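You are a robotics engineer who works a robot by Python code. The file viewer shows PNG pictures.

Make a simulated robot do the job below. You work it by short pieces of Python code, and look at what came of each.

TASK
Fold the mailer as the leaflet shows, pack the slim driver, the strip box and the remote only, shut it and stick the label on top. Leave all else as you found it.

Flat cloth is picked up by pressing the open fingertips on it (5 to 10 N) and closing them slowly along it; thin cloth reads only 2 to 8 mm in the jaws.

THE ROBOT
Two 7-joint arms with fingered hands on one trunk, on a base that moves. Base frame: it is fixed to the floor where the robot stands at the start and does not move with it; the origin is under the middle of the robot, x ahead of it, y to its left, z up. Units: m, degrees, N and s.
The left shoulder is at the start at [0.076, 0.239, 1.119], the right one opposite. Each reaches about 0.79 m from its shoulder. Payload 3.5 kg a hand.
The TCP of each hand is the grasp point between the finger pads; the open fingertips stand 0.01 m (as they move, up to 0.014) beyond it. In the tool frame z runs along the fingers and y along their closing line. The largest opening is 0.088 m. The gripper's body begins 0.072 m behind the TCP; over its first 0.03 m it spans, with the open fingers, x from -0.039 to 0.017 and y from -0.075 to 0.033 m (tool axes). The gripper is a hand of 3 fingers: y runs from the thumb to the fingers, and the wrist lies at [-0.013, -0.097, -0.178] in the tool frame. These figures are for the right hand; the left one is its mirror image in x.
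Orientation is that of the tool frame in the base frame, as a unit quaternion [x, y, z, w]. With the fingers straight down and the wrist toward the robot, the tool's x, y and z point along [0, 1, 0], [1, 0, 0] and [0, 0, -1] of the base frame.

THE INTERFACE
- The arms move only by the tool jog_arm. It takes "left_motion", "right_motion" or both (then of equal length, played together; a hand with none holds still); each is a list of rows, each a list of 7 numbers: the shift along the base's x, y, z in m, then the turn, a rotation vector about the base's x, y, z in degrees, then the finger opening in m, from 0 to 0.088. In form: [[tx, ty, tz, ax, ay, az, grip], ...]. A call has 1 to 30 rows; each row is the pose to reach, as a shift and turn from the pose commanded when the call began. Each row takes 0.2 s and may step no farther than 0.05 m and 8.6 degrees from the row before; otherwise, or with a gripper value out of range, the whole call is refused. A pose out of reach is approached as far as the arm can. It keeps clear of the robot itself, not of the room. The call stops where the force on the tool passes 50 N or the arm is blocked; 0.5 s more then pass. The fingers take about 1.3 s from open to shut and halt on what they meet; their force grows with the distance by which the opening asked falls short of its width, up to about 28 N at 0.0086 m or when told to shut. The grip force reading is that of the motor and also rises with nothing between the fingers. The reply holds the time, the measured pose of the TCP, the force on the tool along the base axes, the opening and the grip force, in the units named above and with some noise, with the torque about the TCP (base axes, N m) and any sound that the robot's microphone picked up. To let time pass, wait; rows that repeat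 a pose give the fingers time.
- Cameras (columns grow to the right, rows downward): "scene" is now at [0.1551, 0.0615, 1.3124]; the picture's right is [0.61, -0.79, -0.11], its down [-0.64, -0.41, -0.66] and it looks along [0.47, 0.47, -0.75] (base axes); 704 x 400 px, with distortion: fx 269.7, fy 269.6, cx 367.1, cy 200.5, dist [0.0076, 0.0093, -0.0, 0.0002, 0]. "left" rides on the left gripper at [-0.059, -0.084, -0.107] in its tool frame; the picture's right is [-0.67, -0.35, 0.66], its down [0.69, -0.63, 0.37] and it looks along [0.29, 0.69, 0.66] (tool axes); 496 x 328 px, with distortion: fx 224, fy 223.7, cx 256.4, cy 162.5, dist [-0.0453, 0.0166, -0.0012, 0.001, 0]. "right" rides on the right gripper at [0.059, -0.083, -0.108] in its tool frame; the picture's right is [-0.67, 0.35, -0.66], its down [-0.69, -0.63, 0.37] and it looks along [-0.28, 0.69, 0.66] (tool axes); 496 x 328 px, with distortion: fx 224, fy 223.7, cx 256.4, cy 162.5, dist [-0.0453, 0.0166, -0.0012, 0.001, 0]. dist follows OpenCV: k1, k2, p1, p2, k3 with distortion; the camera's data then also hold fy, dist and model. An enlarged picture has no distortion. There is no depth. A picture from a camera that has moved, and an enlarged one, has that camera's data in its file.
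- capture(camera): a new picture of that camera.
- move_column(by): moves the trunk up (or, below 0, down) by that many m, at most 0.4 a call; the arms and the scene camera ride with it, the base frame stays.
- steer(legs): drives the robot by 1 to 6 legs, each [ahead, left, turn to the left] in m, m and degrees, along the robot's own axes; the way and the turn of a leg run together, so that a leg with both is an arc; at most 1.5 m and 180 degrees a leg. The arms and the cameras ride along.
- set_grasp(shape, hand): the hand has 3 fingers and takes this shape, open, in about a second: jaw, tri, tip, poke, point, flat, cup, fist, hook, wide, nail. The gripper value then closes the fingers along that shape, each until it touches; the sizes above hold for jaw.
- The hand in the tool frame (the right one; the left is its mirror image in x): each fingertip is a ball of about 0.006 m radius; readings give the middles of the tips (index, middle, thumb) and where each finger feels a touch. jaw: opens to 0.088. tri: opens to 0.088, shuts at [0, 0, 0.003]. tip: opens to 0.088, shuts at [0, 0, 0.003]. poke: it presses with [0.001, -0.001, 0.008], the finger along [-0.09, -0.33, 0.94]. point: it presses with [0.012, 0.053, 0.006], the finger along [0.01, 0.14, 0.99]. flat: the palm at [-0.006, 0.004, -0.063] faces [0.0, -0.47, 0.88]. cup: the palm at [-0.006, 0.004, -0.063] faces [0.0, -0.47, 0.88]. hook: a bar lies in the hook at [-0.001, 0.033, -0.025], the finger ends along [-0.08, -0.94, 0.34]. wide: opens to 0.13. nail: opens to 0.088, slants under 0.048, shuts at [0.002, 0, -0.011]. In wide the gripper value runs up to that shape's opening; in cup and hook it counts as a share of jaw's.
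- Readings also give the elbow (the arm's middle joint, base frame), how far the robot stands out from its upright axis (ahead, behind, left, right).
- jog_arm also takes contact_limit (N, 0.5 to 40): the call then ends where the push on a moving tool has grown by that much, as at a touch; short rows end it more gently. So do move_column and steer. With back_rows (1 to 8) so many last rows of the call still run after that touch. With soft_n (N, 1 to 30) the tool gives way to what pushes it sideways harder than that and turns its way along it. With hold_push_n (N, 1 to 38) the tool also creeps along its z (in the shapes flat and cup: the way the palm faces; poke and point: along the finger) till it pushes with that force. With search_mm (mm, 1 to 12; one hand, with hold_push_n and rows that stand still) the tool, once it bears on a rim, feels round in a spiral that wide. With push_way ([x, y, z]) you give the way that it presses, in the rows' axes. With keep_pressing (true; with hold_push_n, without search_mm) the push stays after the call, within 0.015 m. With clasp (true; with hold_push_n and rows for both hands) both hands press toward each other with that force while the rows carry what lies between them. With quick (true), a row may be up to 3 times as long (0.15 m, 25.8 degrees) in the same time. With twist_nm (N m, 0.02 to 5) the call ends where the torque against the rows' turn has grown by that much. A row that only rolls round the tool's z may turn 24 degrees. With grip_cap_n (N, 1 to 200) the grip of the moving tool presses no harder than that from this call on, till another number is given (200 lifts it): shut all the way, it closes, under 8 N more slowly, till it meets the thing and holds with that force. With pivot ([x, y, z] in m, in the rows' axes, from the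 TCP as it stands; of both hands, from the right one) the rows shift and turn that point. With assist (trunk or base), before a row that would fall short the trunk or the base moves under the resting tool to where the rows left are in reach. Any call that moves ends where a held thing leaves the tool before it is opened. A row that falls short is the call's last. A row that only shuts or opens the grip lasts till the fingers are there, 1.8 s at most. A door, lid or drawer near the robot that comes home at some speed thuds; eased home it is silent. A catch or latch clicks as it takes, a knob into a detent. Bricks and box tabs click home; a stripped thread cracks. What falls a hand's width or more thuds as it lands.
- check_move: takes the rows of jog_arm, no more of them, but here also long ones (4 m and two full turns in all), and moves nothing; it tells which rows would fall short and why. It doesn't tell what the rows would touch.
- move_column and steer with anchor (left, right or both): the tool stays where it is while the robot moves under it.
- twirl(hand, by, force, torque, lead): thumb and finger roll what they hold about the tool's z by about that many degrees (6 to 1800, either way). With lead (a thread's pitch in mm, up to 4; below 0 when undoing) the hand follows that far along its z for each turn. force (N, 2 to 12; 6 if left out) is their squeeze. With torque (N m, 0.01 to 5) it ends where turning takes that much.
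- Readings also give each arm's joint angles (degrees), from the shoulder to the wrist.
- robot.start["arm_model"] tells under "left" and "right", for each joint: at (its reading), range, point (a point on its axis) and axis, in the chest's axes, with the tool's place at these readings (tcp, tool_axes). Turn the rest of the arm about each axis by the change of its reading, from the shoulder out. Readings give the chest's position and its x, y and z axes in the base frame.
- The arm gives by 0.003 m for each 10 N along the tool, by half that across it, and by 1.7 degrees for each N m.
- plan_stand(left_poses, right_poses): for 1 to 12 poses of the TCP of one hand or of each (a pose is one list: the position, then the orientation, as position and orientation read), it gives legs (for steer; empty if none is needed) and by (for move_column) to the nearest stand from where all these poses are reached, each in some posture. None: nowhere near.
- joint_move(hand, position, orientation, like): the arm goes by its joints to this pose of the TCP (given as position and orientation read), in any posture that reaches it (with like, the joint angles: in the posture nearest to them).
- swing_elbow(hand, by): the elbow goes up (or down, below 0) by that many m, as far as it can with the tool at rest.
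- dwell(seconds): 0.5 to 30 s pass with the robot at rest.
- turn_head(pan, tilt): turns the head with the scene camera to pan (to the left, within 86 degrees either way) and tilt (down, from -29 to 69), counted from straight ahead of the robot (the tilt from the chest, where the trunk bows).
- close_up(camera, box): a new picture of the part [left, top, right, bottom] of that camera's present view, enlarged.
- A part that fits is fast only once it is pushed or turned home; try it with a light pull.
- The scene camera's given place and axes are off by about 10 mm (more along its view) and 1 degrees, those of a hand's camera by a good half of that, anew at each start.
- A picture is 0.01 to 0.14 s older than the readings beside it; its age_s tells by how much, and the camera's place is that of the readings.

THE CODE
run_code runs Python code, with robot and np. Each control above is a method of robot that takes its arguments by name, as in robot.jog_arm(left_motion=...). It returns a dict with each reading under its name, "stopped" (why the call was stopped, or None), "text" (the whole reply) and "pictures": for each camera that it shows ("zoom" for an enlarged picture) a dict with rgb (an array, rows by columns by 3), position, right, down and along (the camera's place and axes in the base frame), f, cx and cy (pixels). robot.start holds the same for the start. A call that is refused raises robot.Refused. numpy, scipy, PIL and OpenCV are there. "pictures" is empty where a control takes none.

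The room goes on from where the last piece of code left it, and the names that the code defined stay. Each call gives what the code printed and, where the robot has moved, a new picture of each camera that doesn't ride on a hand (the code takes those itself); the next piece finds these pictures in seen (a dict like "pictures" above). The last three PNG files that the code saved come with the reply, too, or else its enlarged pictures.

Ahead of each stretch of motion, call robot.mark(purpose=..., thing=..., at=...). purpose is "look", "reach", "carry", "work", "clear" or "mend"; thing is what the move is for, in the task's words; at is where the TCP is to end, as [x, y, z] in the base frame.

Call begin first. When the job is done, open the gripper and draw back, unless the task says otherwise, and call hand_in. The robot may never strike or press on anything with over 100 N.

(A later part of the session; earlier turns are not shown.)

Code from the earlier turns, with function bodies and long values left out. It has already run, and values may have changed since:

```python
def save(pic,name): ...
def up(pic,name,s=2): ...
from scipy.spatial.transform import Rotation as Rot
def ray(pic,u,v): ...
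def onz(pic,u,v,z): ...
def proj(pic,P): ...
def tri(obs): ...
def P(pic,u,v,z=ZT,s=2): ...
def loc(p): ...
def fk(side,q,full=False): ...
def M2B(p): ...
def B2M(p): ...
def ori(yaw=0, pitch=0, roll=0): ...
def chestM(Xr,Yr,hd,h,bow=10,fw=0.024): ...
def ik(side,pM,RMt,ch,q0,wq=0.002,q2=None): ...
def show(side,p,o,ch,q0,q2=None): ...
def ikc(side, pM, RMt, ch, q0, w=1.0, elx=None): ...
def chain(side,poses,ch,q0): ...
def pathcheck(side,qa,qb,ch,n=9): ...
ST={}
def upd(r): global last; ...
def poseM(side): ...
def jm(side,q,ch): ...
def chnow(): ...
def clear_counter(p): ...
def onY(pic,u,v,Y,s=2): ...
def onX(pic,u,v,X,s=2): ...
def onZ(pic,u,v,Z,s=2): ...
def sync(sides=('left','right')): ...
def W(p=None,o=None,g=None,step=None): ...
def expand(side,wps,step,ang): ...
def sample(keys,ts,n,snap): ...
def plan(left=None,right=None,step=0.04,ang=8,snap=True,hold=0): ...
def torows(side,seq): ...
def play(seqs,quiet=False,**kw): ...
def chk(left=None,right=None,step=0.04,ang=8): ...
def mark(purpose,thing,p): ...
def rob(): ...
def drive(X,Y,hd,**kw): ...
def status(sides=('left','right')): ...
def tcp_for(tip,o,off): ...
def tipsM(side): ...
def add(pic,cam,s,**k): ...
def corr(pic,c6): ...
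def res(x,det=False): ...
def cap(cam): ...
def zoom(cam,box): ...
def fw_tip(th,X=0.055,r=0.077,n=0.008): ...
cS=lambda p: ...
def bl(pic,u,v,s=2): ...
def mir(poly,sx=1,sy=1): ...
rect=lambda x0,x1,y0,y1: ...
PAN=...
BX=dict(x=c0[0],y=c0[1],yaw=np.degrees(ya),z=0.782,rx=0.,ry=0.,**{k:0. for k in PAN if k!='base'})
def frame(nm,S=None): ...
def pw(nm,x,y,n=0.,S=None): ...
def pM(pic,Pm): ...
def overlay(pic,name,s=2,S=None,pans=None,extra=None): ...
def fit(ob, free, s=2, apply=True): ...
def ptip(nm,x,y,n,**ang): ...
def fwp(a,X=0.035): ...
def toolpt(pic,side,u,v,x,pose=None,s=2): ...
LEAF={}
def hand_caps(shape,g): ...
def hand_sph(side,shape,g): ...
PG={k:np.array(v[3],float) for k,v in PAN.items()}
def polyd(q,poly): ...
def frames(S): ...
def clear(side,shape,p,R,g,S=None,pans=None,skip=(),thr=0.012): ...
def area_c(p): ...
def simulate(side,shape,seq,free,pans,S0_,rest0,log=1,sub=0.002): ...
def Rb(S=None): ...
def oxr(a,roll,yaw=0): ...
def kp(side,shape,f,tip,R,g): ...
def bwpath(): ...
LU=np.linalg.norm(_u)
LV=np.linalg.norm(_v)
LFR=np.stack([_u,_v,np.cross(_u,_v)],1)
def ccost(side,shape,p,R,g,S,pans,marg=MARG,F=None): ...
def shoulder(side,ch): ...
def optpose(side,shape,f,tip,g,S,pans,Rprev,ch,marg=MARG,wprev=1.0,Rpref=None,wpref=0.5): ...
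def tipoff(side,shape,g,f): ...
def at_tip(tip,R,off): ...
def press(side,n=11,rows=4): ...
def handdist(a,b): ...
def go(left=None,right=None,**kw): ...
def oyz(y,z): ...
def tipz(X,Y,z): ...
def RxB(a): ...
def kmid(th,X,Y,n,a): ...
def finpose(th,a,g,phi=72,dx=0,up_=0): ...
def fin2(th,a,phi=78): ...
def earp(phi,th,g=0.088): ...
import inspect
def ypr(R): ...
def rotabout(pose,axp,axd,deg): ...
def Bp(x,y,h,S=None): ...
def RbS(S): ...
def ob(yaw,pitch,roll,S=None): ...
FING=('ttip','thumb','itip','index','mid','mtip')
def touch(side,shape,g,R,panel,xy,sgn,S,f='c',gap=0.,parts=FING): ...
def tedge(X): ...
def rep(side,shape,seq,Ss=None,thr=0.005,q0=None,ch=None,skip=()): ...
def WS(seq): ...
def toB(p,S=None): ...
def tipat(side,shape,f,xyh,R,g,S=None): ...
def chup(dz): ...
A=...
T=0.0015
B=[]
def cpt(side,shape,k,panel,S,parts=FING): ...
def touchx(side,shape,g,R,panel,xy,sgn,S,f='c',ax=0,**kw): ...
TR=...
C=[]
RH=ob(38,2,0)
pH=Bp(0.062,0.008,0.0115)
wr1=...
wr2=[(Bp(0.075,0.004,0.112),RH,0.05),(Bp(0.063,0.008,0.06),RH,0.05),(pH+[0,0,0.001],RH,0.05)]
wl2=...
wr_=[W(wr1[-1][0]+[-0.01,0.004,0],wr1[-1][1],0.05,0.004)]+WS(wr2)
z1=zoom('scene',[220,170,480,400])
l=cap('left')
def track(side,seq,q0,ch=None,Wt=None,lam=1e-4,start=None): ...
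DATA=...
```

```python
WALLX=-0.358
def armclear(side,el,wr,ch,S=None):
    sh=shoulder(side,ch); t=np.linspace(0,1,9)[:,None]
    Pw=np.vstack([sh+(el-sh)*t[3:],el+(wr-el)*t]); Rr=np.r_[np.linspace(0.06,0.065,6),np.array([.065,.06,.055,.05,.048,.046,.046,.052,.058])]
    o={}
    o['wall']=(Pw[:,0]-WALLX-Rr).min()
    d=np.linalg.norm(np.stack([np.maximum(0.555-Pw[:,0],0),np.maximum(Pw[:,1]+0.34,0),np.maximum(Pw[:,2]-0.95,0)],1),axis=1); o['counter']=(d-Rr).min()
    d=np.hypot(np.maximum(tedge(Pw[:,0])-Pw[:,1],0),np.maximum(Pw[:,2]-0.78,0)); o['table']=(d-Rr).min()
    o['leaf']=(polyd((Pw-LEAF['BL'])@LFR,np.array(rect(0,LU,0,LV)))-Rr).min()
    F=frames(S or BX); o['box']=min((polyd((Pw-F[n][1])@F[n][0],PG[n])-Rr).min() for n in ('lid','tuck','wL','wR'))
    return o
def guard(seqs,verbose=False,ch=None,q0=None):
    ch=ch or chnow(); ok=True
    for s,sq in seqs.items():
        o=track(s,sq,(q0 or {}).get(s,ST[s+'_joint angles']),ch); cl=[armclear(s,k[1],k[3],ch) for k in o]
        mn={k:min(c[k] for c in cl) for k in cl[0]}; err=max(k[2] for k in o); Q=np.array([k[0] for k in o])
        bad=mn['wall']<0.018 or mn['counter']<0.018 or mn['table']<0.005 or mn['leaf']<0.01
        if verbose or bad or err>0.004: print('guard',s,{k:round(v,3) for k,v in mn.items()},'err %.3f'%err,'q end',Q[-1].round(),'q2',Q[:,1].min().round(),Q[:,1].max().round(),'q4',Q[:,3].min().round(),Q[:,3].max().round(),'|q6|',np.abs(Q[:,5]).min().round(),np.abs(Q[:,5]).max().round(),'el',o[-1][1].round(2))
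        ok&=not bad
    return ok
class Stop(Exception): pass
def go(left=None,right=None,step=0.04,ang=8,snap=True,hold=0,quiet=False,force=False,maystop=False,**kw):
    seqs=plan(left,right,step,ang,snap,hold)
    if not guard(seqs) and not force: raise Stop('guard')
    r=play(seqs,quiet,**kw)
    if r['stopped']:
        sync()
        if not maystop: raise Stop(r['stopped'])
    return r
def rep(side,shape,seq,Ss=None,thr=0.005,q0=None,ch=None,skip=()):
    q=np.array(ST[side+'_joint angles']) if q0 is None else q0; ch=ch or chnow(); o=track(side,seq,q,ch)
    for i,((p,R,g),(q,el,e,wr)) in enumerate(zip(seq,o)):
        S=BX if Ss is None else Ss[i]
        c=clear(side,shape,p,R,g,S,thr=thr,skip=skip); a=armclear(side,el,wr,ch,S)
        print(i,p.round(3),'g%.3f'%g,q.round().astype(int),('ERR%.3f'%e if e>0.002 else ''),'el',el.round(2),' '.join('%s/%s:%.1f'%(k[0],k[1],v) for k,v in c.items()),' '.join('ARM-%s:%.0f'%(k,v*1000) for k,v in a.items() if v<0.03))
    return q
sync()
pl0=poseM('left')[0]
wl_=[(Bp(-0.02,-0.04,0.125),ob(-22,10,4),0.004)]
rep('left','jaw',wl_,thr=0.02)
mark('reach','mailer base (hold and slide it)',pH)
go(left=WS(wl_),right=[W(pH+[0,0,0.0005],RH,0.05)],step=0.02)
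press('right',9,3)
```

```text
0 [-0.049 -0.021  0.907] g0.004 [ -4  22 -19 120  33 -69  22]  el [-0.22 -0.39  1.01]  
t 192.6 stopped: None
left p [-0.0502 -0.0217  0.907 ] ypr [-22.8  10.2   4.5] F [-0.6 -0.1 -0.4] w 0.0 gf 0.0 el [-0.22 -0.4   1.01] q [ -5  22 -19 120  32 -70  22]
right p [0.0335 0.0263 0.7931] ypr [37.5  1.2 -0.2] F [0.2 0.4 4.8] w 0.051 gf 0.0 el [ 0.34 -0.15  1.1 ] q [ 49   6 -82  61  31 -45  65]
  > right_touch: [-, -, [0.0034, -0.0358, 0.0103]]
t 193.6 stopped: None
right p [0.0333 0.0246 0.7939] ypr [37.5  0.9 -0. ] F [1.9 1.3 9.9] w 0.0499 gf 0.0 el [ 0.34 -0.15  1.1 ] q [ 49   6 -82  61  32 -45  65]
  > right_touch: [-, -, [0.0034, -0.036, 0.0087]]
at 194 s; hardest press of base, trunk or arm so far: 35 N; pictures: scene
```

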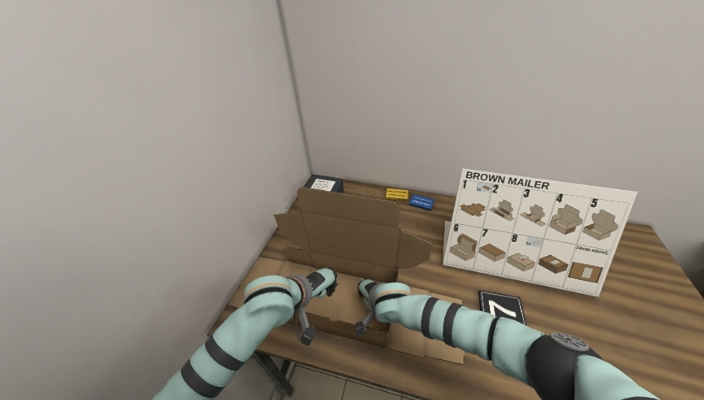

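```python
def clear(side,shape,p,R,g,S=None,pans=None,skip=(),thr=0.012):
    Pn,Rn,Nn=hand_sph(side,shape,g); Pw=Pn@R.T+p; F=frames(S or BX); out={}
    def put(k,d):
        for n in set(Nn):
            if n in skip: continue
            m=d[Nn==n].min()
            if m<thr: out[(str(n),k)]=round(float(m)*1000,1)
    for nm in (pans or PAN): put(nm,polyd((Pw-F[nm][1])@F[nm][0],PG[nm])-Rn-.0015)
    dy=tedge(Pw[:,0])-Pw[:,1]; dz=Pw[:,2]-0.7805
    put('table',np.where((dy<0)&(dz<0),np.maximum(dy,dz),np.hypot(np.maximum(dy,0),np.maximum(dz,0)))-Rn); put('WALL',Pw[:,0]+0.35-Rn)
    put('LEAF',polyd((Pw-LEAF['BL'])@LFR,np.array(rect(0,LU,0,LV)))-Rn-.003)
    d=np.linalg.norm(np.maximum(np.abs(Pw-[0.391,0.06,0.785])-[0.057,0.076,0.006],0),axis=1); put('PLATE',d-Rn)
    return out
def sidepath(side,S0):
    m=1 if side=='right' else -1; c='R' if m>0 else 'L'; O=lambda y,p,r: ob(m*y,p,m*r,S0)
    K=[];SS=[]
    for ph,tt,o,y,g in [(0,0,(78,18,-46),-0.064,.005),(14,3,(78,22,-44),-0.062,.005),(30,6,(80,28,-40),-0.058,.005),(48,8,(82,34,-32),-0.052,.015),(66,10,(85,36,-24),-0.047,.03),(80,11,(88,35,-18),-0.044,.04),(90,13,(90,33,-14),-0.042,.048),(90,25,(90,30,-12),-0.04,.052),(90,36,(90,26,-10),-0.04,.052)]:
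        S=dict(S0); S.update({'s'+c:ph,'t'+c:tt,'i'+c:tt*0.85})
        K.append(touch(side,'jaw',g,O(*o),'i'+c,(m*(0.25 if ph<80 else 0.255 if tt<20 else 0.265),y),-1,S,'f',parts=('itip','index','mid','mtip'))); SS.append(S)
    return K,SS
ST_=dict(BX,x=0.27,y=-0.108,yaw=0,fw=91.5,bw=87,eFL=90,eBL=90,eFR=90,eBR=90)
ch3=chestM(0.18,-0.52,0,0.175,bow=1,fw=-0.025)
K,SS=sidepath('left',ST_)
q0=ikc('left',K[0][0],K[0][1],ch3,np.array([10,20,-30,100,20,-50,20.]))[0]
q=rep('left','jaw',K,SS,thr=0.008,q0=q0,ch=ch3)
for k,S in zip(K,SS): print(toB(k[0],S).round(3),cpt('left','jaw',k,'iL',S).round(3))
```

```text
0 [ 0.012 -0.175  0.734] g0.005 [  2  34 -46  73 -31  26 -14]  el [-0.21 -0.48  1.04] mid/sL:7.1 mid/tL:1.8 mid/iL:0.0 
1 [-0.001 -0.173  0.765] g0.005 [  4  41 -48  78 -30  29  -8]  el [-0.24 -0.47  1.06] mid/iL:-1.0 
2 [ 0.    -0.168  0.809] g0.005 [  9  48 -52  84 -30  35  -1]  el [-0.27 -0.45  1.08] mid/iL:0.0 palm/iL:4.2 ARM-wall:26
3 [ 0.027 -0.161  0.856] g0.015 [ 17  53 -59  89 -29  38  11]  el [-0.28 -0.41  1.11] mid/iL:0.0 index/iL:2.2 ARM-wall:14
4 [ 0.07  -0.155  0.882] g0.030 [ 27  52 -66  91 -28  37  24]  el [-0.27 -0.37  1.12] mid/iL:0.6 itip/iL:0.6 mtip/iL:1.2 index/iL:0.0 ARM-wall:23
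5 [ 0.098 -0.151  0.894] g0.040 [ 34  51 -72  91 -28  35  34]  el [-0.26 -0.34  1.14] mid/iL:4.4 itip/iL:0.0 mtip/iL:1.2 index/iL:3.0 
6 [ 0.118 -0.149  0.893] g0.048 [ 40  48 -77  89 -29  34  41]  el [-0.24 -0.32  1.14] itip/iL:0.0 mtip/iL:1.4 index/iL:7.0 
7 [ 0.134 -0.147  0.897] g0.052 [ 45  48 -81  91 -28  27  49]  el [-0.24 -0.3   1.15] itip/iL:0.0 mtip/iL:2.1 
8 [ 0.144 -0.148  0.889] g0.052 [ 49  46 -87  92 -28  22  56]  el [-0.22 -0.28  1.16] itip/iL:0.0 mtip/iL:2.2 
[-0.258 -0.067 -0.048] [-0.235 -0.089 -0.006]
[-0.271 -0.065 -0.017] [-0.254 -0.087 -0.006]
[-0.27  -0.06   0.027] [-0.279 -0.084 -0.008]
[-0.243 -0.053  0.074] [-0.281 -0.066 -0.009]
[-0.2   -0.047  0.1  ] [-0.269 -0.057 -0.009]
[-0.172 -0.043  0.112] [-0.257 -0.049 -0.009]
[-0.152 -0.041  0.111] [-0.255 -0.046 -0.008]
[-0.136 -0.039  0.115] [-0.264 -0.045 -0.008]
[-0.126 -0.04   0.107] [-0.265 -0.046 -0.008]
at 194 s; hardest press of base, trunk or arm so far: 35 N; pictures: none, as the robot has not moved
```

```python
print(robot.start.get('stands out'))
def earsL(S0):
    O=lambda y,p,r: ob(-y,p,-r,S0); B_=[];Sb=[];C_=[];Sc=[]
    for e,o,g in [(0,(0,-8,42),0.06),(25,(0,-8,42),0.045),(50,(5,-8,42),0.03),(75,(12,-5,42),0.012),(100,(22,0,42),0.005),(119,(30,3,40),0.005),(136,(38,8,38),0.005)]:
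        S=dict(S0,eBL=e,eFL=0); B_.append(touch('left','jaw',g,O(*o),'eBL',(-0.19,0.117),-1,S,'f',parts=('itip','index','mid','mtip'))); Sb.append(S)
    for e,o in [(0,(64,16,-18)),(24,(64,18,-18)),(48,(65,21,-12)),(75,(66,22,-5)),(100,(66,21,2)),(119,(66,20,6)),(137,(66,18,10))]:
        S=dict(S0,eBL=90,eFL=e); C_.append(touchx('left','jaw',0.005,O(*o),'eFL',(-0.187,-0.12),-1,S,'c')); Sc.append(S)
    Pm=lambda x,y,h: Bp(-x,y,h,S0); RbM=RbS(S0)
    pre=[(Pm(0.235,0.035,0.10),O(0,-5,35),0.08),(Pm(0.232,0.062,0.05),B_[0][1],0.08),(B_[0][0]+RbM@np.array([0,0.004,0.002]),B_[0][1],0.08)]
    tr=[(Pm(0.16,0.010,0.045),O(45,8,30),0.005),(Pm(0.20,-0.035,0.085),O(56,12,8),0.005),(Pm(0.228,-0.085,0.092),O(62,15,-12),0.005),(Pm(0.216,-0.116,0.06),C_[0][1],0.005),(C_[0][0]+RbM@np.array([-0.002,-0.009,0.002]),C_[0][1],0.005)]
    return pre,B_,Sb,tr,C_,Sc
def sidepath(side,S0,ORI=None):
    m=1 if side=='right' else -1; c='R' if m>0 else 'L'; O=lambda y,p,r: ob(m*y,p,m*r,S0)
    K=[];SS=[]
    ORI=ORI or [(80,5,-44),(80,10,-44),(82,18,-42),(84,26,-38),(86,28,-32),(88,26,-27),(90,24,-24),(90,22,-22),(90,20,-20)]
    for (ph,tt,y,g),o in zip([(0,0,-0.064,.005),(14,3,-0.063,.005),(30,6,-0.061,.005),(48,8,-0.056,.015),(66,10,-0.05,.03),(80,11,-0.044,.04),(90,13,-0.04,.048),(90,25,-0.035,.052),(90,36,-0.03,.052)],ORI):
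        S=dict(S0); S.update({'s'+c:ph,'t'+c:tt,'i'+c:tt*0.85})
        K.append(touchx(side,'jaw',g,O(*o),'i'+c,(m*(0.255 if tt<20 else 0.262 if tt<30 else 0.268),y),-1,S,'f',parts=('itip','index','mid','mtip'))); SS.append(S)
    return K,SS
qL=np.array(ST['left_joint angles'])
for Xr,Yr,Xc in [(0.18,-0.52,0.27),(0.20,-0.52,0.31),(0.20,-0.56,0.31),(0.22,-0.54,0.33)]:
    ch3=chestM(Xr,Yr,0,0.175,bow=1,fw=-0.025); S0=dict(ST_,x=Xc)
    pre,B_,Sb,tr,C_,Sc=earsL(S0); K,SS=sidepath('left',S0)
    out=[(Bp(-0.175,-0.05,0.055,S0),ob(-66,16,0,S0),0.005),(Bp(-0.235,-0.115,0.03,S0),ob(-74,10,30,S0),0.005),(K[0][0]+[0,-0.045,0.0],K[0][1],0.005)]
    q=qL; print(Xr,Yr,Xc)
    for nm,sq in (('pre',pre),('B',B_),('tr',tr),('C',C_),('out',out),('K',K)):
        o=track('left',sq,q,ch3); q=o[-1][0]; Q=np.array([k[0] for k in o])
        print('  ',nm,'elX %.3f'%min(k[1][0] for k in o),'err %.3f'%max(k[2] for k in o),q.round(),'q6',Q[:,5].min().round(),Q[:,5].max().round())
```

```text
[0.556, 0.23, 0.571, 0.319]
0.18 -0.52 0.27
   pre elX -0.133 err 0.000 [ 18.  10.  -9.  67.  69. -57.  17.] q6 -70.0 -57.0
   B elX -0.103 err 0.000 [ 20.   6. -15.  62.  84. -62. -14.] q6 -62.0 -57.0
   tr elX -0.170 err 0.000 [-17.  19. -23. 108.  61. -46. -59.] q6 -71.0 -46.0
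   C elX -0.156 err 0.000 [ 10.  15. -30.  83.  82. -57. -38.] q6 -57.0 -45.0
   out elX -0.258 err 0.000 [  5.  46. -66.  87.  72.  15. -99.] q6 -57.0 15.0
   K elX -0.276 err 0.000 [  65.   45. -106.   98.   61.   11.  -25.] q6 11.0 34.0
0.2 -0.52 0.31
   pre elX -0.098 err 0.000 [ 18.   8. -10.  67.  66. -56.  19.] q6 -70.0 -56.0
   B elX -0.072 err 0.000 [ 21.   4. -16.  61.  82. -60. -13.] q6 -61.0 -56.0
   tr elX -0.145 err 0.000 [-15.  19. -26. 107.  56. -44. -55.] q6 -70.0 -44.0
   C elX -0.137 err 0.000 [ 12.  15. -34.  82.  80. -53. -36.] q6 -53.0 -42.0
   out elX -0.212 err 0.000 [ -3.  39. -52.  87.  54.   4. -86.] q6 -54.0 4.0
   K elX -0.250 err 0.000 [  62.   43. -101.   97.   61.    6.  -24.] q6 5.0 29.0
0.2 -0.56 0.31
   pre elX -0.094 err 0.000 [ 27.   7.  -7.  54.  70. -53.  12.] q6 -68.0 -53.0
   B elX -0.062 err 0.000 [ 30.   1. -10.  46.  85. -60. -21.] q6 -60.0 -53.0
   tr elX -0.130 err 0.000 [-10.  15. -23. 102.  59. -48. -56.] q6 -72.0 -48.0
   C elX -0.115 err 0.000 [ 18.  11. -28.  72.  83. -57. -41.] q6 -57.0 -46.0
   out elX -0.218 err 0.000 [   9.   42.  -64.   83.   78.   11. -102.] q6 -58.0 11.0
   K elX -0.232 err 0.000 [  73.   38. -114.   88.   58.   19.  -16.] q6 13.0 35.0
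0.22 -0.54 0.33
   pre elX -0.076 err 0.000 [ 22.   7.  -9.  61.  68. -55.  16.] q6 -69.0 -55.0
   B elX -0.047 err 0.000 [ 25.   3. -14.  54.  83. -61. -17.] q6 -61.0 -55.0
   tr elX -0.118 err 0.000 [-12.  17. -25. 105.  58. -46. -55.] q6 -71.0 -46.0
   C elX -0.106 err 0.000 [ 15.  13. -31.  77.  82. -55. -39.] q6 -55.0 -44.0
   out elX -0.193 err 0.000 [  1.  40. -55.  85.  64.   5. -92.] q6 -56.0 5.0
   K elX -0.222 err 0.000 [  68.   41. -108.   93.   60.   13.  -20.] q6 7.0 32.0
at 194 s; hardest press of base, trunk or arm so far: 35 N; pictures: none, as the robot has not moved
```

```python
Xr,Yr,Xc=0.19,-0.52,0.29
S0=dict(ST_,x=Xc)
pre,B_,Sb,tr,C_,Sc=earsL(S0)
def tryori(ORI,h=0.175,Xr=Xr,Yr=Yr,show=False):
    ch3=chestM(Xr,Yr,0,h,bow=1+ (0.175-h)*40,fw=-0.025+(0.175-h)*0.21)
    q=track('left',pre+B_+tr+C_,qL,ch3)[-1][0]
    K,SS=sidepath('left',S0,ORI); R0=K[0][1]
    out=[(Bp(-0.175,-0.05,0.055,S0),ob(-66,12,0,S0),0.005),(Bp(-0.235,-0.12,0.03,S0),R0,0.005),(K[0][0]+[0,-0.045,0.0],R0,0.005)]
    o=track('left',out+K,q,ch3); print(' elX',np.round([k[1][0] for k in o],2),'\n q6',np.round([k[0][5] for k in o]),'end',o[-1][0].round(),'err %.3f'%max(k[2] for k in o))
    if show: rep('left','jaw',K,SS,thr=0.008,q0=o[2][0],ch=ch3); [print(toB(k[0],S).round(3),cpt('left','jaw',k,'iL',S).round(3)) for k,S in zip(K,SS)]
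    return K,SS
O1=[(80,-5,-32),(80,0,-32),(80,8,-32),(80,16,-28),(80,20,-22),(82,20,-16),(84,18,-12),(86,18,-10),(88,16,-8)]
O2=[(70,-8,-35),(70,-4,-35),(70,4,-33),(70,12,-28),(72,16,-20),(75,16,-12),(80,14,-6),(84,14,-4),(88,14,-4)]
for O in (O1,O2):
    for h in (0.175,0.10): print(h); tryori(O,h)
tryori(O1,show=True);
```

```text
0.175
 elX [-0.15 -0.17 -0.2  -0.2  -0.23 -0.25 -0.26 -0.26 -0.24 -0.22 -0.18 -0.14] 
 q6 [-59. -49. -26. -26. -26. -18.   6.   9.   7.   4.  14.  17.] end [  79.   38. -122.   95.   70.   17.  -13.] err 0.000
0.1
 elX [-0.15 -0.18 -0.22 -0.22 -0.24 -0.25 -0.26 -0.26 -0.25 -0.24 -0.23 -0.21] 
 q6 [-76. -65. -42. -43. -44. -38. -33. -39. -46. -52. -54. -57.] end [ 34.  40. -47. 110.  90. -57. -26.] err 0.000
0.175
 elX [-0.15 -0.13 -0.16 -0.17 -0.19 -0.22 -0.23 -0.25 -0.24 -0.23 -0.22 -0.2 ] 
 q6 [-59. -51. -30. -31. -34. -31. -22. -25. -31. -37. -40. -42.] end [ 39.  39. -63.  94.  98. -42. -41.] err 0.000
0.1
 elX [-0.15 -0.15 -0.19 -0.19 -0.21 -0.23 -0.25 -0.26 -0.25 -0.24 -0.22 -0.21] 
 q6 [-76. -68. -45. -47. -50. -46. -38. -44. -51. -57. -59. -60.] end [ 36.  40. -48. 109.  93. -60. -22.] err 0.000
 elX [-0.15 -0.17 -0.2  -0.2  -0.23 -0.25 -0.26 -0.26 -0.24 -0.22 -0.18 -0.14] 
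 q6 [-59. -49. -26. -26. -26. -18.   6.   9.   7.   4.  14.  17.] end [  79.   38. -122.   95.   70.   17.  -13.] err 0.000
0 [-0.002 -0.177  0.734] g0.005 [  0  34 -41  88  42 -26 -54]  el [-0.2  -0.49  1.04] mid/iL:-7.6 thumb/iL:5.5 index/iL:4.2 palm/iL:3.0 
1 [ 0.006 -0.176  0.773] g0.005 [  1  40 -43  96  48 -26 -54]  el [-0.23 -0.49  1.05] mid/iL:-8.7 index/iL:0.1 palm/iL:7.6 
2 [ 0.028 -0.173  0.8  ] g0.005 [  7  46 -51  99  59 -18 -60]  el [-0.25 -0.46  1.08] index/tL:6.9 mid/iL:-8.5 index/iL:0.2 palm/iL:-3.1 
3 [ 0.056 -0.168  0.813] g0.015 [ 32  53 -83  97  80   6 -70]  el [-0.26 -0.36  1.13] mid/sL:7.0 index/sL:5.8 mid/tL:3.5 index/tL:3.6 mid/iL:0.0 index/iL:2.5 palm/iL:-0.8 
4 [ 0.08  -0.162  0.862] g0.030 [ 44  56 -93 103  78   9 -54]  el [-0.26 -0.32  1.18] index/tL:7.7 mid/iL:2.0 itip/iL:6.0 mtip/iL:7.9 index/iL:0.0 
5 [ 0.111 -0.156  0.886] g0.040 [  55   54 -100  104   79    7  -42]  el [-0.24 -0.28  1.2 ] itip/tL:6.5 mid/iL:2.7 itip/iL:0.6 mtip/iL:3.3 index/iL:0.0 
6 [ 0.134 -0.152  0.898] g0.048 [  63   50 -104  103   81    4  -35]  el [-0.22 -0.26  1.22] mid/iL:5.5 itip/iL:0.0 mtip/iL:2.5 index/iL:2.8 
7 [ 0.15  -0.146  0.901] g0.052 [  74   44 -117  100   74   14  -22]  el [-0.18 -0.22  1.26] itip/iL:0.0 mtip/iL:2.4 
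8 [ 0.165 -0.14   0.896] g0.052 [  79   38 -122   95   70   17  -13]  el [-0.14 -0.21  1.27] itip/iL:0.0 mtip/iL:2.0 
[-0.292 -0.069 -0.048] [-0.255 -0.077 -0.   ]
[-0.284 -0.068 -0.009] [-0.255 -0.074 -0.   ]
[-0.262 -0.065  0.018] [-0.255 -0.076  0.   ]
[-0.234 -0.06   0.031] [-0.255 -0.076 -0.01 ]
[-0.21  -0.054  0.08 ] [-0.255 -0.067 -0.009]
[-0.179 -0.048  0.104] [-0.255 -0.054 -0.009]
[-0.156 -0.044  0.116] [-0.255 -0.046 -0.009]
[-0.14  -0.038  0.119] [-0.262 -0.041 -0.008]
[-0.125 -0.032  0.114] [-0.268 -0.035 -0.008]
at 194 s; hardest press of base, trunk or arm so far: 35 N; pictures: none, as the robot has not moved
```

```python
def touch(side,shape,g,R,panel,xy,sgn,S,f='c',gap=0.,parts=FING,d0=0.12):
    F=frames(S); Rp,tp=F[panel]; Pn,Rn,Nn=hand_sph(side,shape,g); m=np.isin(Nn,parts)
    it=Pn[Nn=='itip'][0]; mt=Pn[Nn=='mtip'][-1]; tt=Pn[Nn=='ttip'][0]
    off={'c':(it+mt+tt)/3,'f':(it+mt)/2,'t':tt,'i':it}[f]
    n=Rp[:,2]*sgn; p0=Rp@np.array([xy[0],xy[1],0.])+tp-R@off
    d=d0
    for _ in range(150):
        Pw=Pn[m]@R.T+p0+n*d; e=(polyd((Pw-tp)@Rp,PG[panel])-Rn[m]-.0015).min()-gap
        if e<2e-5: break
        d-=e*0.95
    return (p0+n*d,R,g)
O3=[(70,-6,-44),(70,-2,-43),(70,4,-41),(70,12,-35),(72,17,-25),(75,17,-15),(80,15,-8),(84,14,-5),(88,14,-4)]
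O4=[(62,-8,-44),(62,-4,-43),(64,4,-41),(66,14,-35),(70,18,-25),(75,17,-15),(80,15,-8),(84,14,-5),(88,14,-4)]
for O in (O2,O3,O4): K,SS=tryori(O,show=True)
```

```text
elX [-0.15 -0.13 -0.16 -0.16 -0.19 -0.22 -0.24 -0.26 -0.25 -0.23 -0.22 -0.2 ] 
 q6 [-59. -51. -25. -26. -27. -24. -21. -23. -28. -33. -35. -38.] end [ 42.  41. -68.  94. 100. -38. -42.] err 0.000
0 [-0.01  -0.178  0.715] g0.005 [ -5  25 -35  85  14 -26 -34]  el [-0.16 -0.52  1.02] mid/iL:0.0 palm/iL:-9.6 
1 [-0.004 -0.177  0.746] g0.005 [ -5  30 -37  93  19 -27 -33]  el [-0.19 -0.52  1.03] mid/iL:0.0 palm/iL:-7.1 
2 [ 0.017 -0.175  0.778] g0.005 [ -1  37 -42  98  28 -24 -34]  el [-0.22 -0.5   1.05] mid/iL:0.0 palm/iL:-4.1 
3 [ 0.049 -0.17   0.814] g0.015 [  5  43 -49 102  39 -21 -32]  el [-0.24 -0.46  1.07] index/tL:5.2 mid/iL:0.0 index/iL:0.9 palm/iL:-1.6 
4 [ 0.076 -0.165  0.862] g0.030 [ 15  49 -55 108  54 -23 -28]  el [-0.26 -0.42  1.09] mid/iL:4.1 index/iL:0.0 
5 [ 0.108 -0.16   0.882] g0.040 [ 25  48 -60 107  68 -28 -26]  el [-0.25 -0.37  1.11] itip/tL:3.8 mid/iL:4.3 itip/iL:0.6 mtip/iL:4.9 index/iL:0.0 
6 [ 0.133 -0.155  0.898] g0.048 [ 35  47 -65 104  82 -33 -27]  el [-0.23 -0.33  1.13] mid/iL:4.9 itip/iL:0.0 mtip/iL:2.8 index/iL:1.9 
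7 [ 0.149 -0.148  0.903] g0.052 [ 40  44 -67 100  93 -35 -34]  el [-0.22 -0.31  1.13] itip/iL:0.0 mtip/iL:1.7 
8 [ 0.165 -0.141  0.896] g0.052 [ 42  41 -68  94 100 -38 -42]  el [-0.2  -0.3   1.13] itip/iL:0.0 mtip/iL:1.1 
[-0.3   -0.07  -0.067] [-0.255 -0.079 -0.009]
[-0.294 -0.069 -0.036] [-0.255 -0.081 -0.009]
[-0.273 -0.067 -0.004] [-0.255 -0.082 -0.009]
[-0.241 -0.062  0.032] [-0.255 -0.08  -0.009]
[-0.214 -0.057  0.08 ] [-0.255 -0.065 -0.009]
[-0.182 -0.052  0.1  ] [-0.255 -0.054 -0.009]
[-0.157 -0.047  0.116] [-0.255 -0.046 -0.009]
[-0.141 -0.04   0.121] [-0.262 -0.04  -0.008]
[-0.125 -0.033  0.114] [-0.268 -0.033 -0.008]
 elX [-0.15 -0.11 -0.14 -0.14 -0.17 -0.2  -0.23 -0.26 -0.25 -0.24 -0.22 -0.2 ] 
 q6 [-59. -37. -14. -16. -19. -20. -18. -20. -23. -25. -27. -30.] end [ 48.  43. -77.  94. 104. -30. -45.] err 0.000
0 [-0.011 -0.178  0.722] g0.005 [-10  21 -31  84   1 -16 -39]  el [-0.14 -0.54  1.01] mid/iL:0.0 palm/iL:-2.6 
1 [-0.004 -0.177  0.754] g0.005 [ -9  28 -34  92   8 -19 -37]  el [-0.17 -0.54  1.02] mid/iL:0.0 palm/iL:-1.7 
2 [ 0.016 -0.175  0.786] g0.005 [ -6  34 -39  99  15 -20 -35]  el [-0.2  -0.52  1.04] mid/iL:0.0 palm/iL:-1.1 
3 [ 0.049 -0.17   0.811] g0.015 [  1  40 -47 102  27 -18 -32]  el [-0.23 -0.48  1.05] index/sL:7.6 mid/tL:7.9 index/tL:4.5 mid/iL:0.0 index/iL:4.1 palm/iL:-0.6 
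4 [ 0.076 -0.165  0.863] g0.030 [ 14  49 -55 109  44 -20 -25]  el [-0.26 -0.43  1.09] mid/iL:3.8 index/iL:0.0 
5 [ 0.108 -0.159  0.882] g0.040 [ 27  50 -64 107  60 -23 -22]  el [-0.25 -0.37  1.12] itip/tL:3.9 mid/iL:4.4 itip/iL:0.6 mtip/iL:5.0 index/iL:0.0 
6 [ 0.133 -0.154  0.898] g0.048 [ 40  49 -72 105  78 -25 -26]  el [-0.24 -0.32  1.15] mid/iL:5.3 itip/iL:0.0 mtip/iL:3.0 index/iL:2.1 
7 [ 0.149 -0.148  0.903] g0.052 [ 47  47 -77 101  93 -27 -34]  el [-0.22 -0.29  1.16] itip/iL:0.0 mtip/iL:1.9 
8 [ 0.165 -0.141  0.896] g0.052 [ 48  43 -77  94 104 -30 -45]  el [-0.2  -0.28  1.15] itip/iL:0.0 mtip/iL:1.1 
[-0.301 -0.07  -0.06 ] [-0.255 -0.088 -0.007]
[-0.294 -0.069 -0.028] [-0.255 -0.089 -0.006]
[-0.274 -0.067  0.004] [-0.255 -0.088 -0.006]
[-0.241 -0.062  0.029] [-0.255 -0.083 -0.009]
[-0.214 -0.057  0.081] [-0.255 -0.068 -0.009]
[-0.182 -0.051  0.1  ] [-0.255 -0.055 -0.009]
[-0.157 -0.046  0.116] [-0.255 -0.047 -0.009]
[-0.141 -0.04   0.121] [-0.262 -0.04  -0.008]
[-0.125 -0.033  0.114] [-0.268 -0.033 -0.008]
 elX [-0.15 -0.08 -0.11 -0.11 -0.14 -0.19 -0.23 -0.26 -0.25 -0.23 -0.2  -0.19] 
 q6 [-59. -41. -19. -21. -25. -22. -16. -17. -17. -13.  -5. -20.] end [ 58.  44. -90.  95. 115. -20. -54.] err 0.002
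0 [-0.014 -0.179  0.72 ] g0.005 [-12  14 -26  84 -16 -21 -22]  el [-0.11 -0.55  1.  ] mid/iL:0.0 palm/iL:-7.5 
1 [-0.009 -0.178  0.751] g0.005 [-12  21 -30  92  -7 -25 -22]  el [-0.14 -0.56  1.01] mid/iL:0.0 palm/iL:-5.3 
2 [ 0.012 -0.175  0.783] g0.005 [ -9  31 -37  99   3 -22 -21]  el [-0.19 -0.54  1.03] mid/iL:0.0 palm/iL:-1.8 
3 [ 0.049 -0.171  0.812] g0.015 [  1  40 -47 102  15 -16 -20]  el [-0.23 -0.49  1.05] index/sL:7.2 index/tL:3.8 mid/iL:0.0 index/iL:3.1 palm/iL:-0.5 
4 [ 0.076 -0.165  0.863] g0.030 [ 15  50 -58 109  33 -17 -13]  el [-0.26 -0.42  1.1 ] mid/iL:4.3 index/iL:0.0 
5 [ 0.108 -0.159  0.882] g0.040 [ 33  52 -71 108  50 -17 -11]  el [-0.25 -0.35  1.14] itip/tL:3.9 mid/iL:4.4 itip/iL:0.6 mtip/iL:5.0 index/iL:0.0 
6 [ 0.133 -0.154  0.898] g0.048 [ 51  51 -87 105  68 -13 -15]  el [-0.23 -0.29  1.19] mid/iL:5.3 itip/iL:0.0 mtip/iL:3.0 index/iL:2.1 
7 [ 0.149 -0.148  0.903] g0.052 [  66   47 -102  101   95   -5  -34]  el [-0.2  -0.24  1.23] itip/iL:0.0 mtip/iL:1.9 
8 [ 0.165 -0.141  0.896] g0.052 [ 58  44 -90  95 115 -20 -54]  el [-0.19 -0.25  1.19] itip/iL:0.0 mtip/iL:1.1 
[-0.304 -0.071 -0.062] [-0.255 -0.082 -0.009]
[-0.299 -0.07  -0.031] [-0.255 -0.083 -0.009]
[-0.278 -0.067  0.001] [-0.255 -0.086 -0.008]
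[-0.241 -0.063  0.03 ] [-0.255 -0.083 -0.009]
[-0.214 -0.057  0.081] [-0.255 -0.068 -0.009]
[-0.182 -0.051  0.1  ] [-0.255 -0.055 -0.009]
[-0.157 -0.046  0.116] [-0.255 -0.047 -0.009]
[-0.141 -0.04   0.121] [-0.262 -0.04  -0.008]
[-0.125 -0.033  0.114] [-0.268 -0.033 -0.008]
at 194 s; hardest press of base, trunk or arm so far: 35 N; pictures: none, as the robot has not moved
```

```python
p_=poseM('right')[0]
mark('carry','mailer blank (to the table edge)',p_+[0,-0.127,0])
go(right=[W(p_,ori(37.5,-2.5,0),0.05)],hold=2,hold_push_n=10,keep_pressing=True,push_way=[0,0,-1]); sync(['right'])
c=rob(); print(c)
drive(c[0],c[1]-0.125,c[2]); status()
BX['y']-=0.125
z1=zoom('scene',[200,150,520,400]); overlay(z1,'z1.png')
l=cap('left'); overlay(l,'l.png')
```

```text
t 194.6 stopped: None
right p [0.0328 0.0254 0.7937] ypr [37.1 -1.   0.1] F [ 0.7 -1.2 10.3] w 0.0486 gf 0.0 el [ 0.34 -0.15  1.1 ] q [ 50   5 -82  59  35 -46  64]
  > right_touch: [[0.0087, 0.0315, 0.0098], [-0.0079, 0.0292, 0.0107], -]
[ 0.1272 -0.4033  0.1203]
robot [ 0.1289 -0.5306  0.3203]
t 200.0 stopped: None
left p [-0.0491 -0.1473  0.9073] ypr [-22.7   9.8   4.2] F [ 0.4 -0.6 -0.1] w 0.0 gf 0.0 el [-0.22 -0.52  1.01] q [ -5  22 -19 120  33 -70  22]
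right p [ 0.0314 -0.1006  0.7926] ypr [37.4 -0.8 -0.1] F [-0.3 -0.9  9.3] w 0.0498 gf 0.0 el [ 0.33 -0.28  1.1 ] q [ 51   5 -82  59  36 -46  63]
  > right_touch: [[0.0087, 0.0319, 0.0106], [-0.008, 0.0282, 0.0092], [0.0089, -0.0425, -0.0444]]
at 200 s; hardest press of base, trunk or arm so far: 35 N; pictures: scene, z1.png, l.png
```

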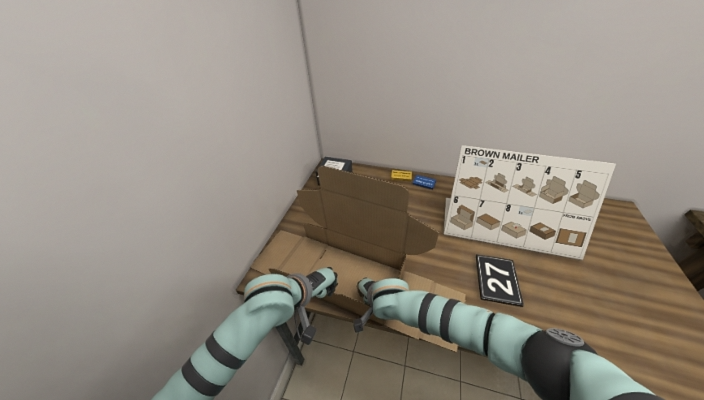

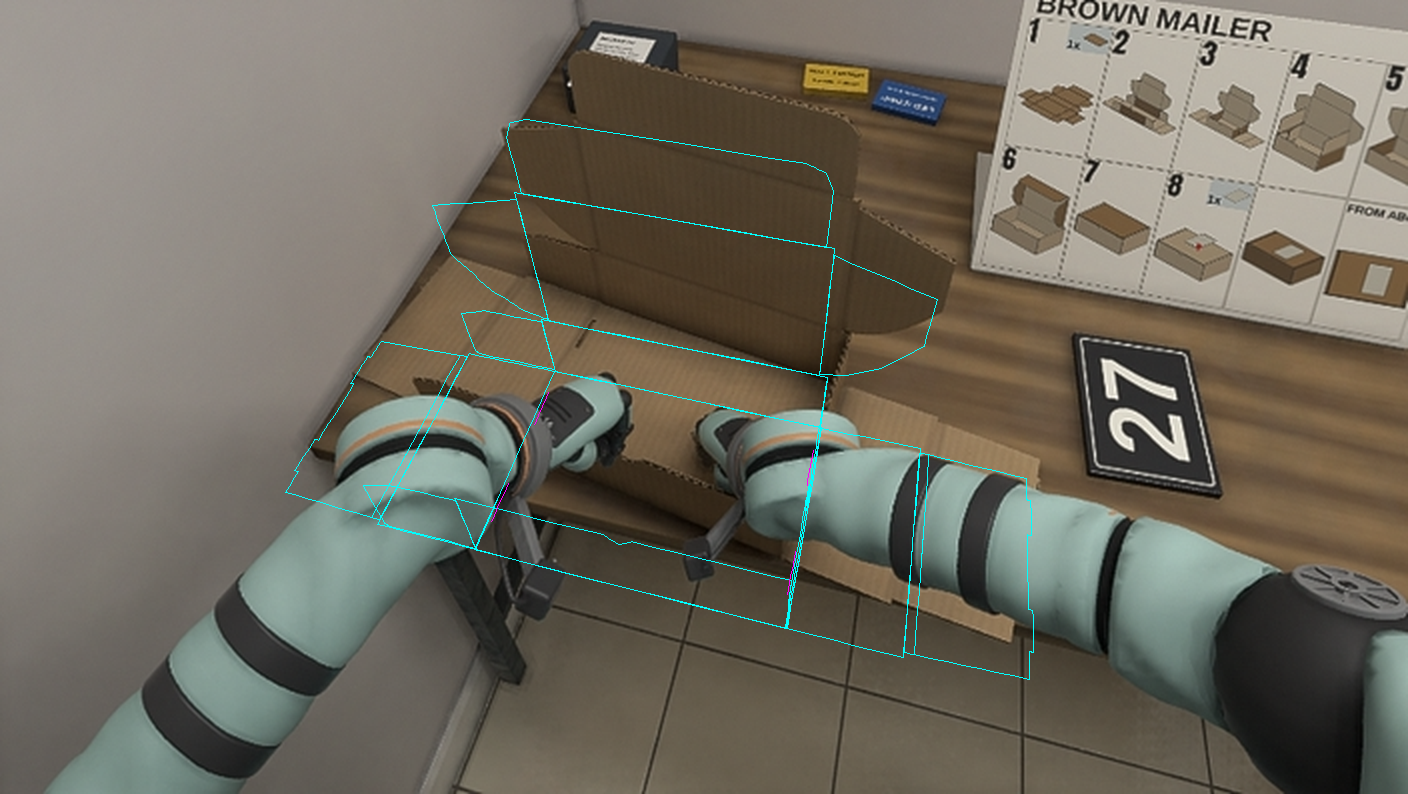

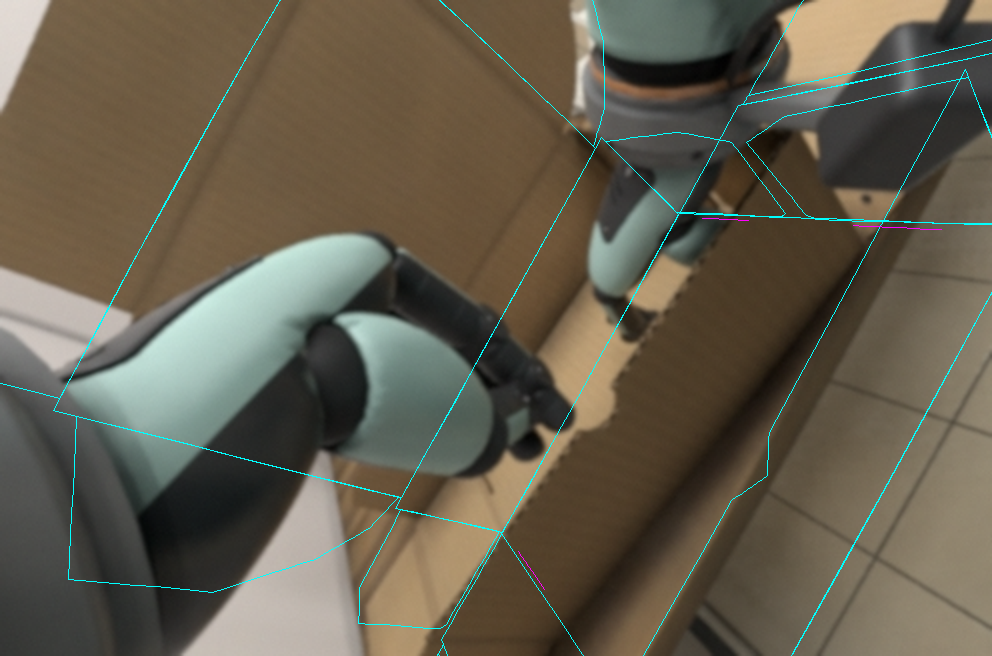

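```python
BX.update(x=-0.025,y=-0.045,yaw=-9)
ob_=[(z1,'iL',(-0.313,0.0805,T),(455,256)),(z1,'iL',(-0.313,-0.0805,T),(354,375)),(z1,'iR',(0.313,0.0805,T),(1040,462)),(z1,'iR',(0.313,-0.0805,T),(1011,640)),(z1,'sR',(0.2205,0.0875,T),(939,417)),
(z1,'wL',(-0.2,0.309),(502,130)),(z1,'wR',(0.2,0.309),(954,262)),(z1,'bw',(0.13,0.174),(850,333)),(z1,'eBL',(-0.212,0.157),(524,233)),
(z1,'eFL',(-0.212,-0.157),(413,381)),(z1,'base',(-0.127,0.0635,T),(594,321)),(z1,'fw',(0.011,-0.1735),(634,459))]
fit(ob_,['x','y','yaw','bw','fw','lid'])
overlay(z1,'z1.png'); overlay(l,'l.png'); r=cap('right'); overlay(r,'r.png'); print(toB(poseM('right')[0]),toB(poseM('left')[0]))
```

```text
{'x': -0.0254, 'y': -0.0355, 'yaw': -9.5958, 'bw': 90.4488, 'fw': 85.6681, 'lid': 2.2699} res mm [-3.8 -0.4 -1.5 -1.6 -1.  -3.1 -0.6  1.3 -1.4 -0.1  1.5 -0.   1.6  1.6
  1.8 -0.6  0.2  3.2 -0.2 -1.4  0.2 -0.8  5.3  3.2]
[ 0.0668 -0.0547  0.0106] [-0.0048 -0.1142  0.1253]
at 200 s; hardest press of base, trunk or arm so far: 35 N; pictures: z1.png, l.png, r.png
```

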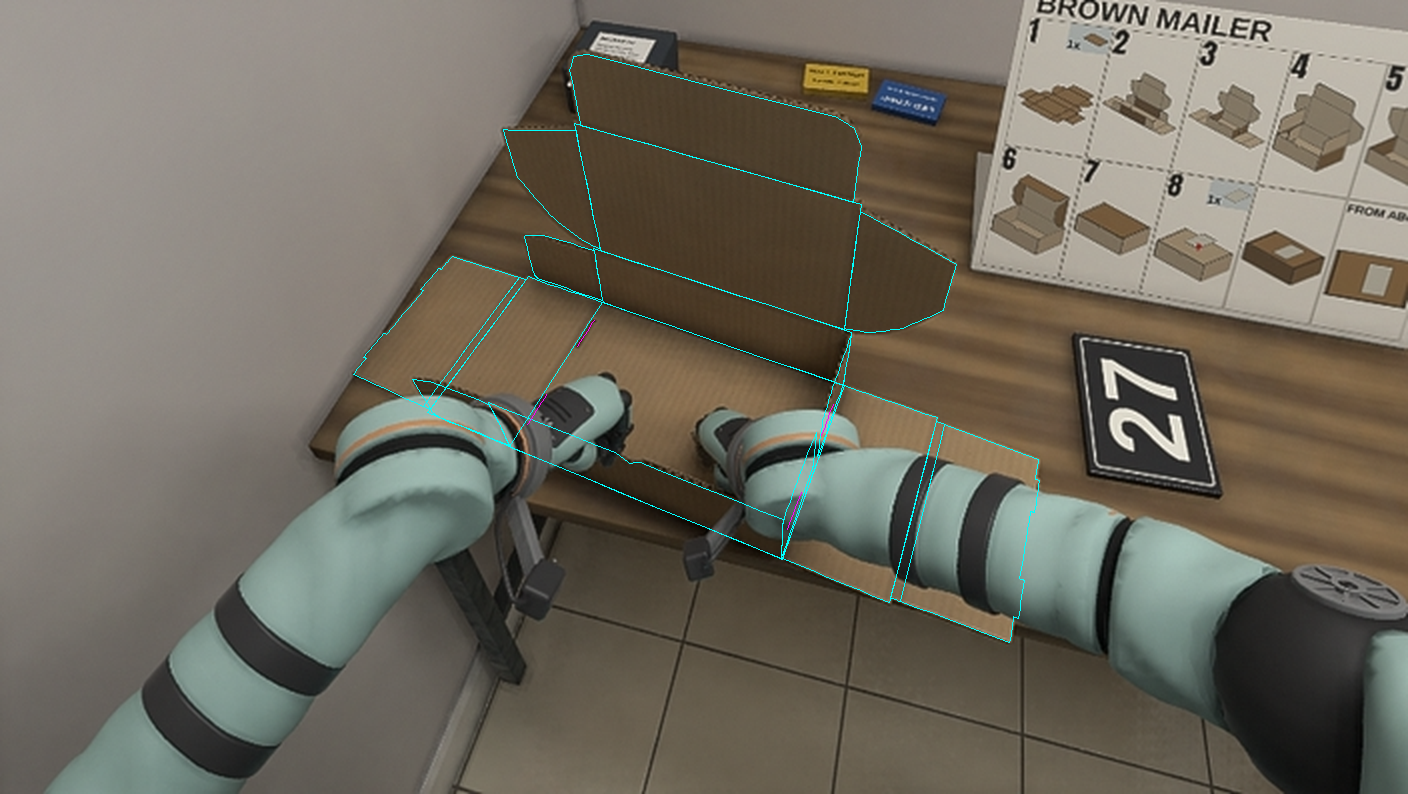

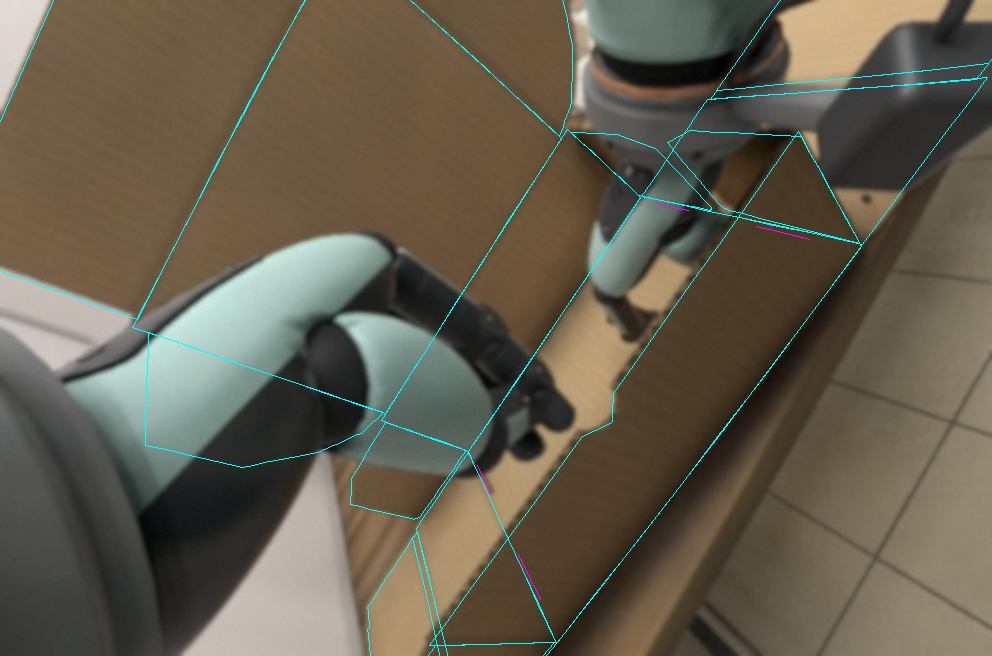

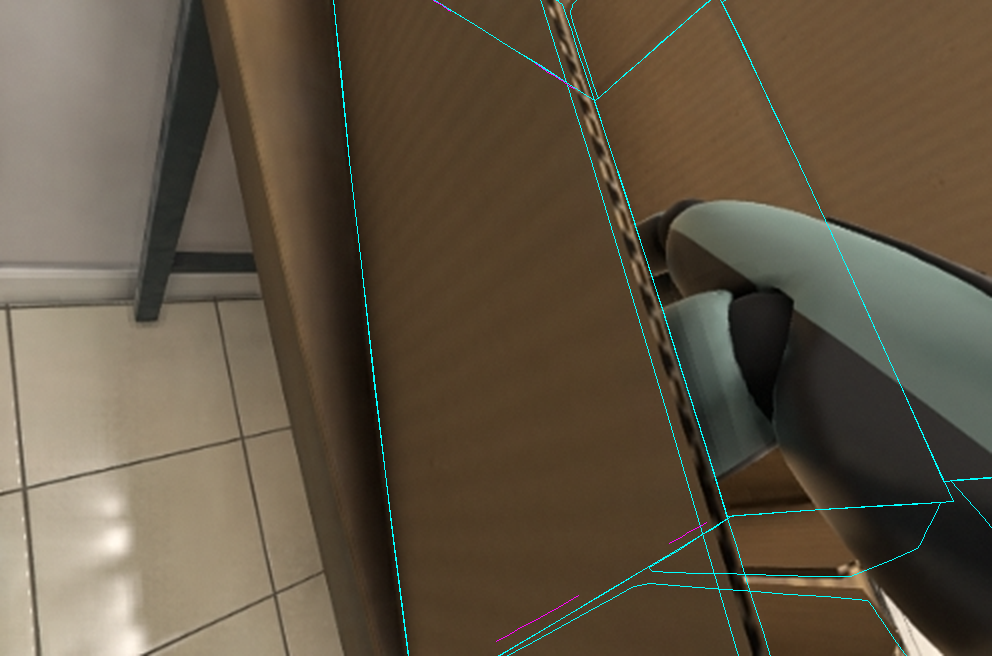

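```python
sync()
BX.update(fw=87,bw=91,lid=1.5)
S1=dict(BX,fw=91.5)
RLp=ob(0,5,-20); pLp=Bp(-0.05,-0.0865,0.058)
wl_=[(Bp(-0.04,-0.095,0.122),ob(-5,7,-10),0.05),(Bp(-0.055,-0.087,0.10),RLp,0.05),(pLp,RLp,0.05)]
RRh=ob(30,-4,0); pRh=Bp(0.062,0.028,0.02)
wr_=[(poseM('right')[0]+Rb()@np.array([0,0.008,0.008]),poseM('right')[1],0.045),(pRh,RRh,0.014)]
ql=rep('left','jaw',wl_,[S1]*3,thr=0.015); qr=rep('right','jaw',wr_,[S1]*2,thr=0.015)
print(handdist(('jaw',)+wl_[-1],('jaw',)+wr_[-1]))
def moved(k,Sa,Sb):
    Ra,ta=frame('base',Sa); Rb_,tb=frame('base',Sb); Q=Rb_@Ra.T
    return (tb+Q@(k[0]-ta),Q@k[1],k[2])
Sa=dict(S1,x=-0.01,y=-0.095); Sb_=dict(Sa,x=0.05); Sc_=dict(S1,x=0.17,y=-0.106,yaw=-6); Sd=dict(S1,x=0.30,y=-0.110,yaw=0)
ch0=chnow(); ch1=(ch0[0]+[0.06,0,0],ch0[1])
ql=rep('left','jaw',[moved(wl_[-1],S1,Sa)],[Sa],q0=ql); qr=rep('right','jaw',[moved(wr_[-1],S1,Sa)],[Sa],q0=qr)
ql=rep('left','jaw',[moved(wl_[-1],S1,S) for S in (Sc_,Sd)],[Sc_,Sd],q0=ql,ch=ch1)
kR=[moved(wr_[-1],S1,Sc_),(Bp(0.062,0.03,0.02,Sd),ob(12,-6,0,Sd),0.014)]
qr=rep('right','jaw',kR,[Sc_,Sd],q0=qr,ch=ch1)
print(handdist(('jaw',)+moved(wl_[-1],S1,Sd),('jaw',)+kR[-1]))
```

```text
0 [-0.081 -0.123  0.904] g0.050 [ -1  24 -11 112  49 -70  27]  el [-0.23 -0.5   1.02]  
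1 [-0.094 -0.112  0.882] g0.050 [  0  25  -9 103  57 -64  25]  el [-0.23 -0.49  1.02]  
2 [-0.089 -0.113  0.84 ] g0.050 [  0  23 -10  96  55 -56  17]  el [-0.22 -0.49  1.02]  
0 [ 0.033 -0.093  0.801] g0.045 [ 52   5 -82  58  37 -45  62]  el [ 0.33 -0.27  1.11] itip/base:7.5 mtip/base:7.5 ttip/base:8.2 thumb/fw:1.7 ttip/fw:9.1 itip/table:10.5 mtip/table:10.5 ttip/table:11.2 
1 [ 0.04  -0.018  0.802] g0.014 [ 60 -15 -75  13  52 -36  49]  el [ 0.23 -0.29  1.14] itip/base:8.4 mtip/base:8.4 ttip/base:10.1 mid/bw:12.7 palm/bw:11.9 mid/lid:12.8 palm/lid:11.7 itip/table:11.4 mtip/table:11.4 ttip/table:13.1 
(np.float64(0.087), 'palm', 'cam')
0 [-0.074 -0.172  0.84 ] g0.050 [-10  21 -11 106  51 -56  19]  el [-0.21 -0.55  1.02]  
0 [ 0.056 -0.078  0.802] g0.014 [ 52   4 -79  57  38 -57  79]  el [ 0.33 -0.28  1.11]  
0 [ 0.111 -0.187  0.84 ] g0.050 [-13   1 -19 108  24 -59  28]  el [-0.04 -0.57  1.  ]  
1 [ 0.25  -0.196  0.84 ] g0.050 [-18 -22 -29  95 -11 -49  38]  el [ 0.08 -0.57  1.03]  
0 [ 0.235 -0.085  0.802] g0.014 [ 48  27 -81  78  37 -53  75]  el [ 0.51 -0.28  1.11]  
1 [ 0.362 -0.08   0.802] g0.014 [ 43  42 -78  85  39 -52  79]  el [ 0.59 -0.31  1.13]  
(np.float64(0.055), 'palm', 'cam')
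at 200 s; hardest press of base, trunk or arm so far: 35 N; pictures: none, as the robot has not moved
```

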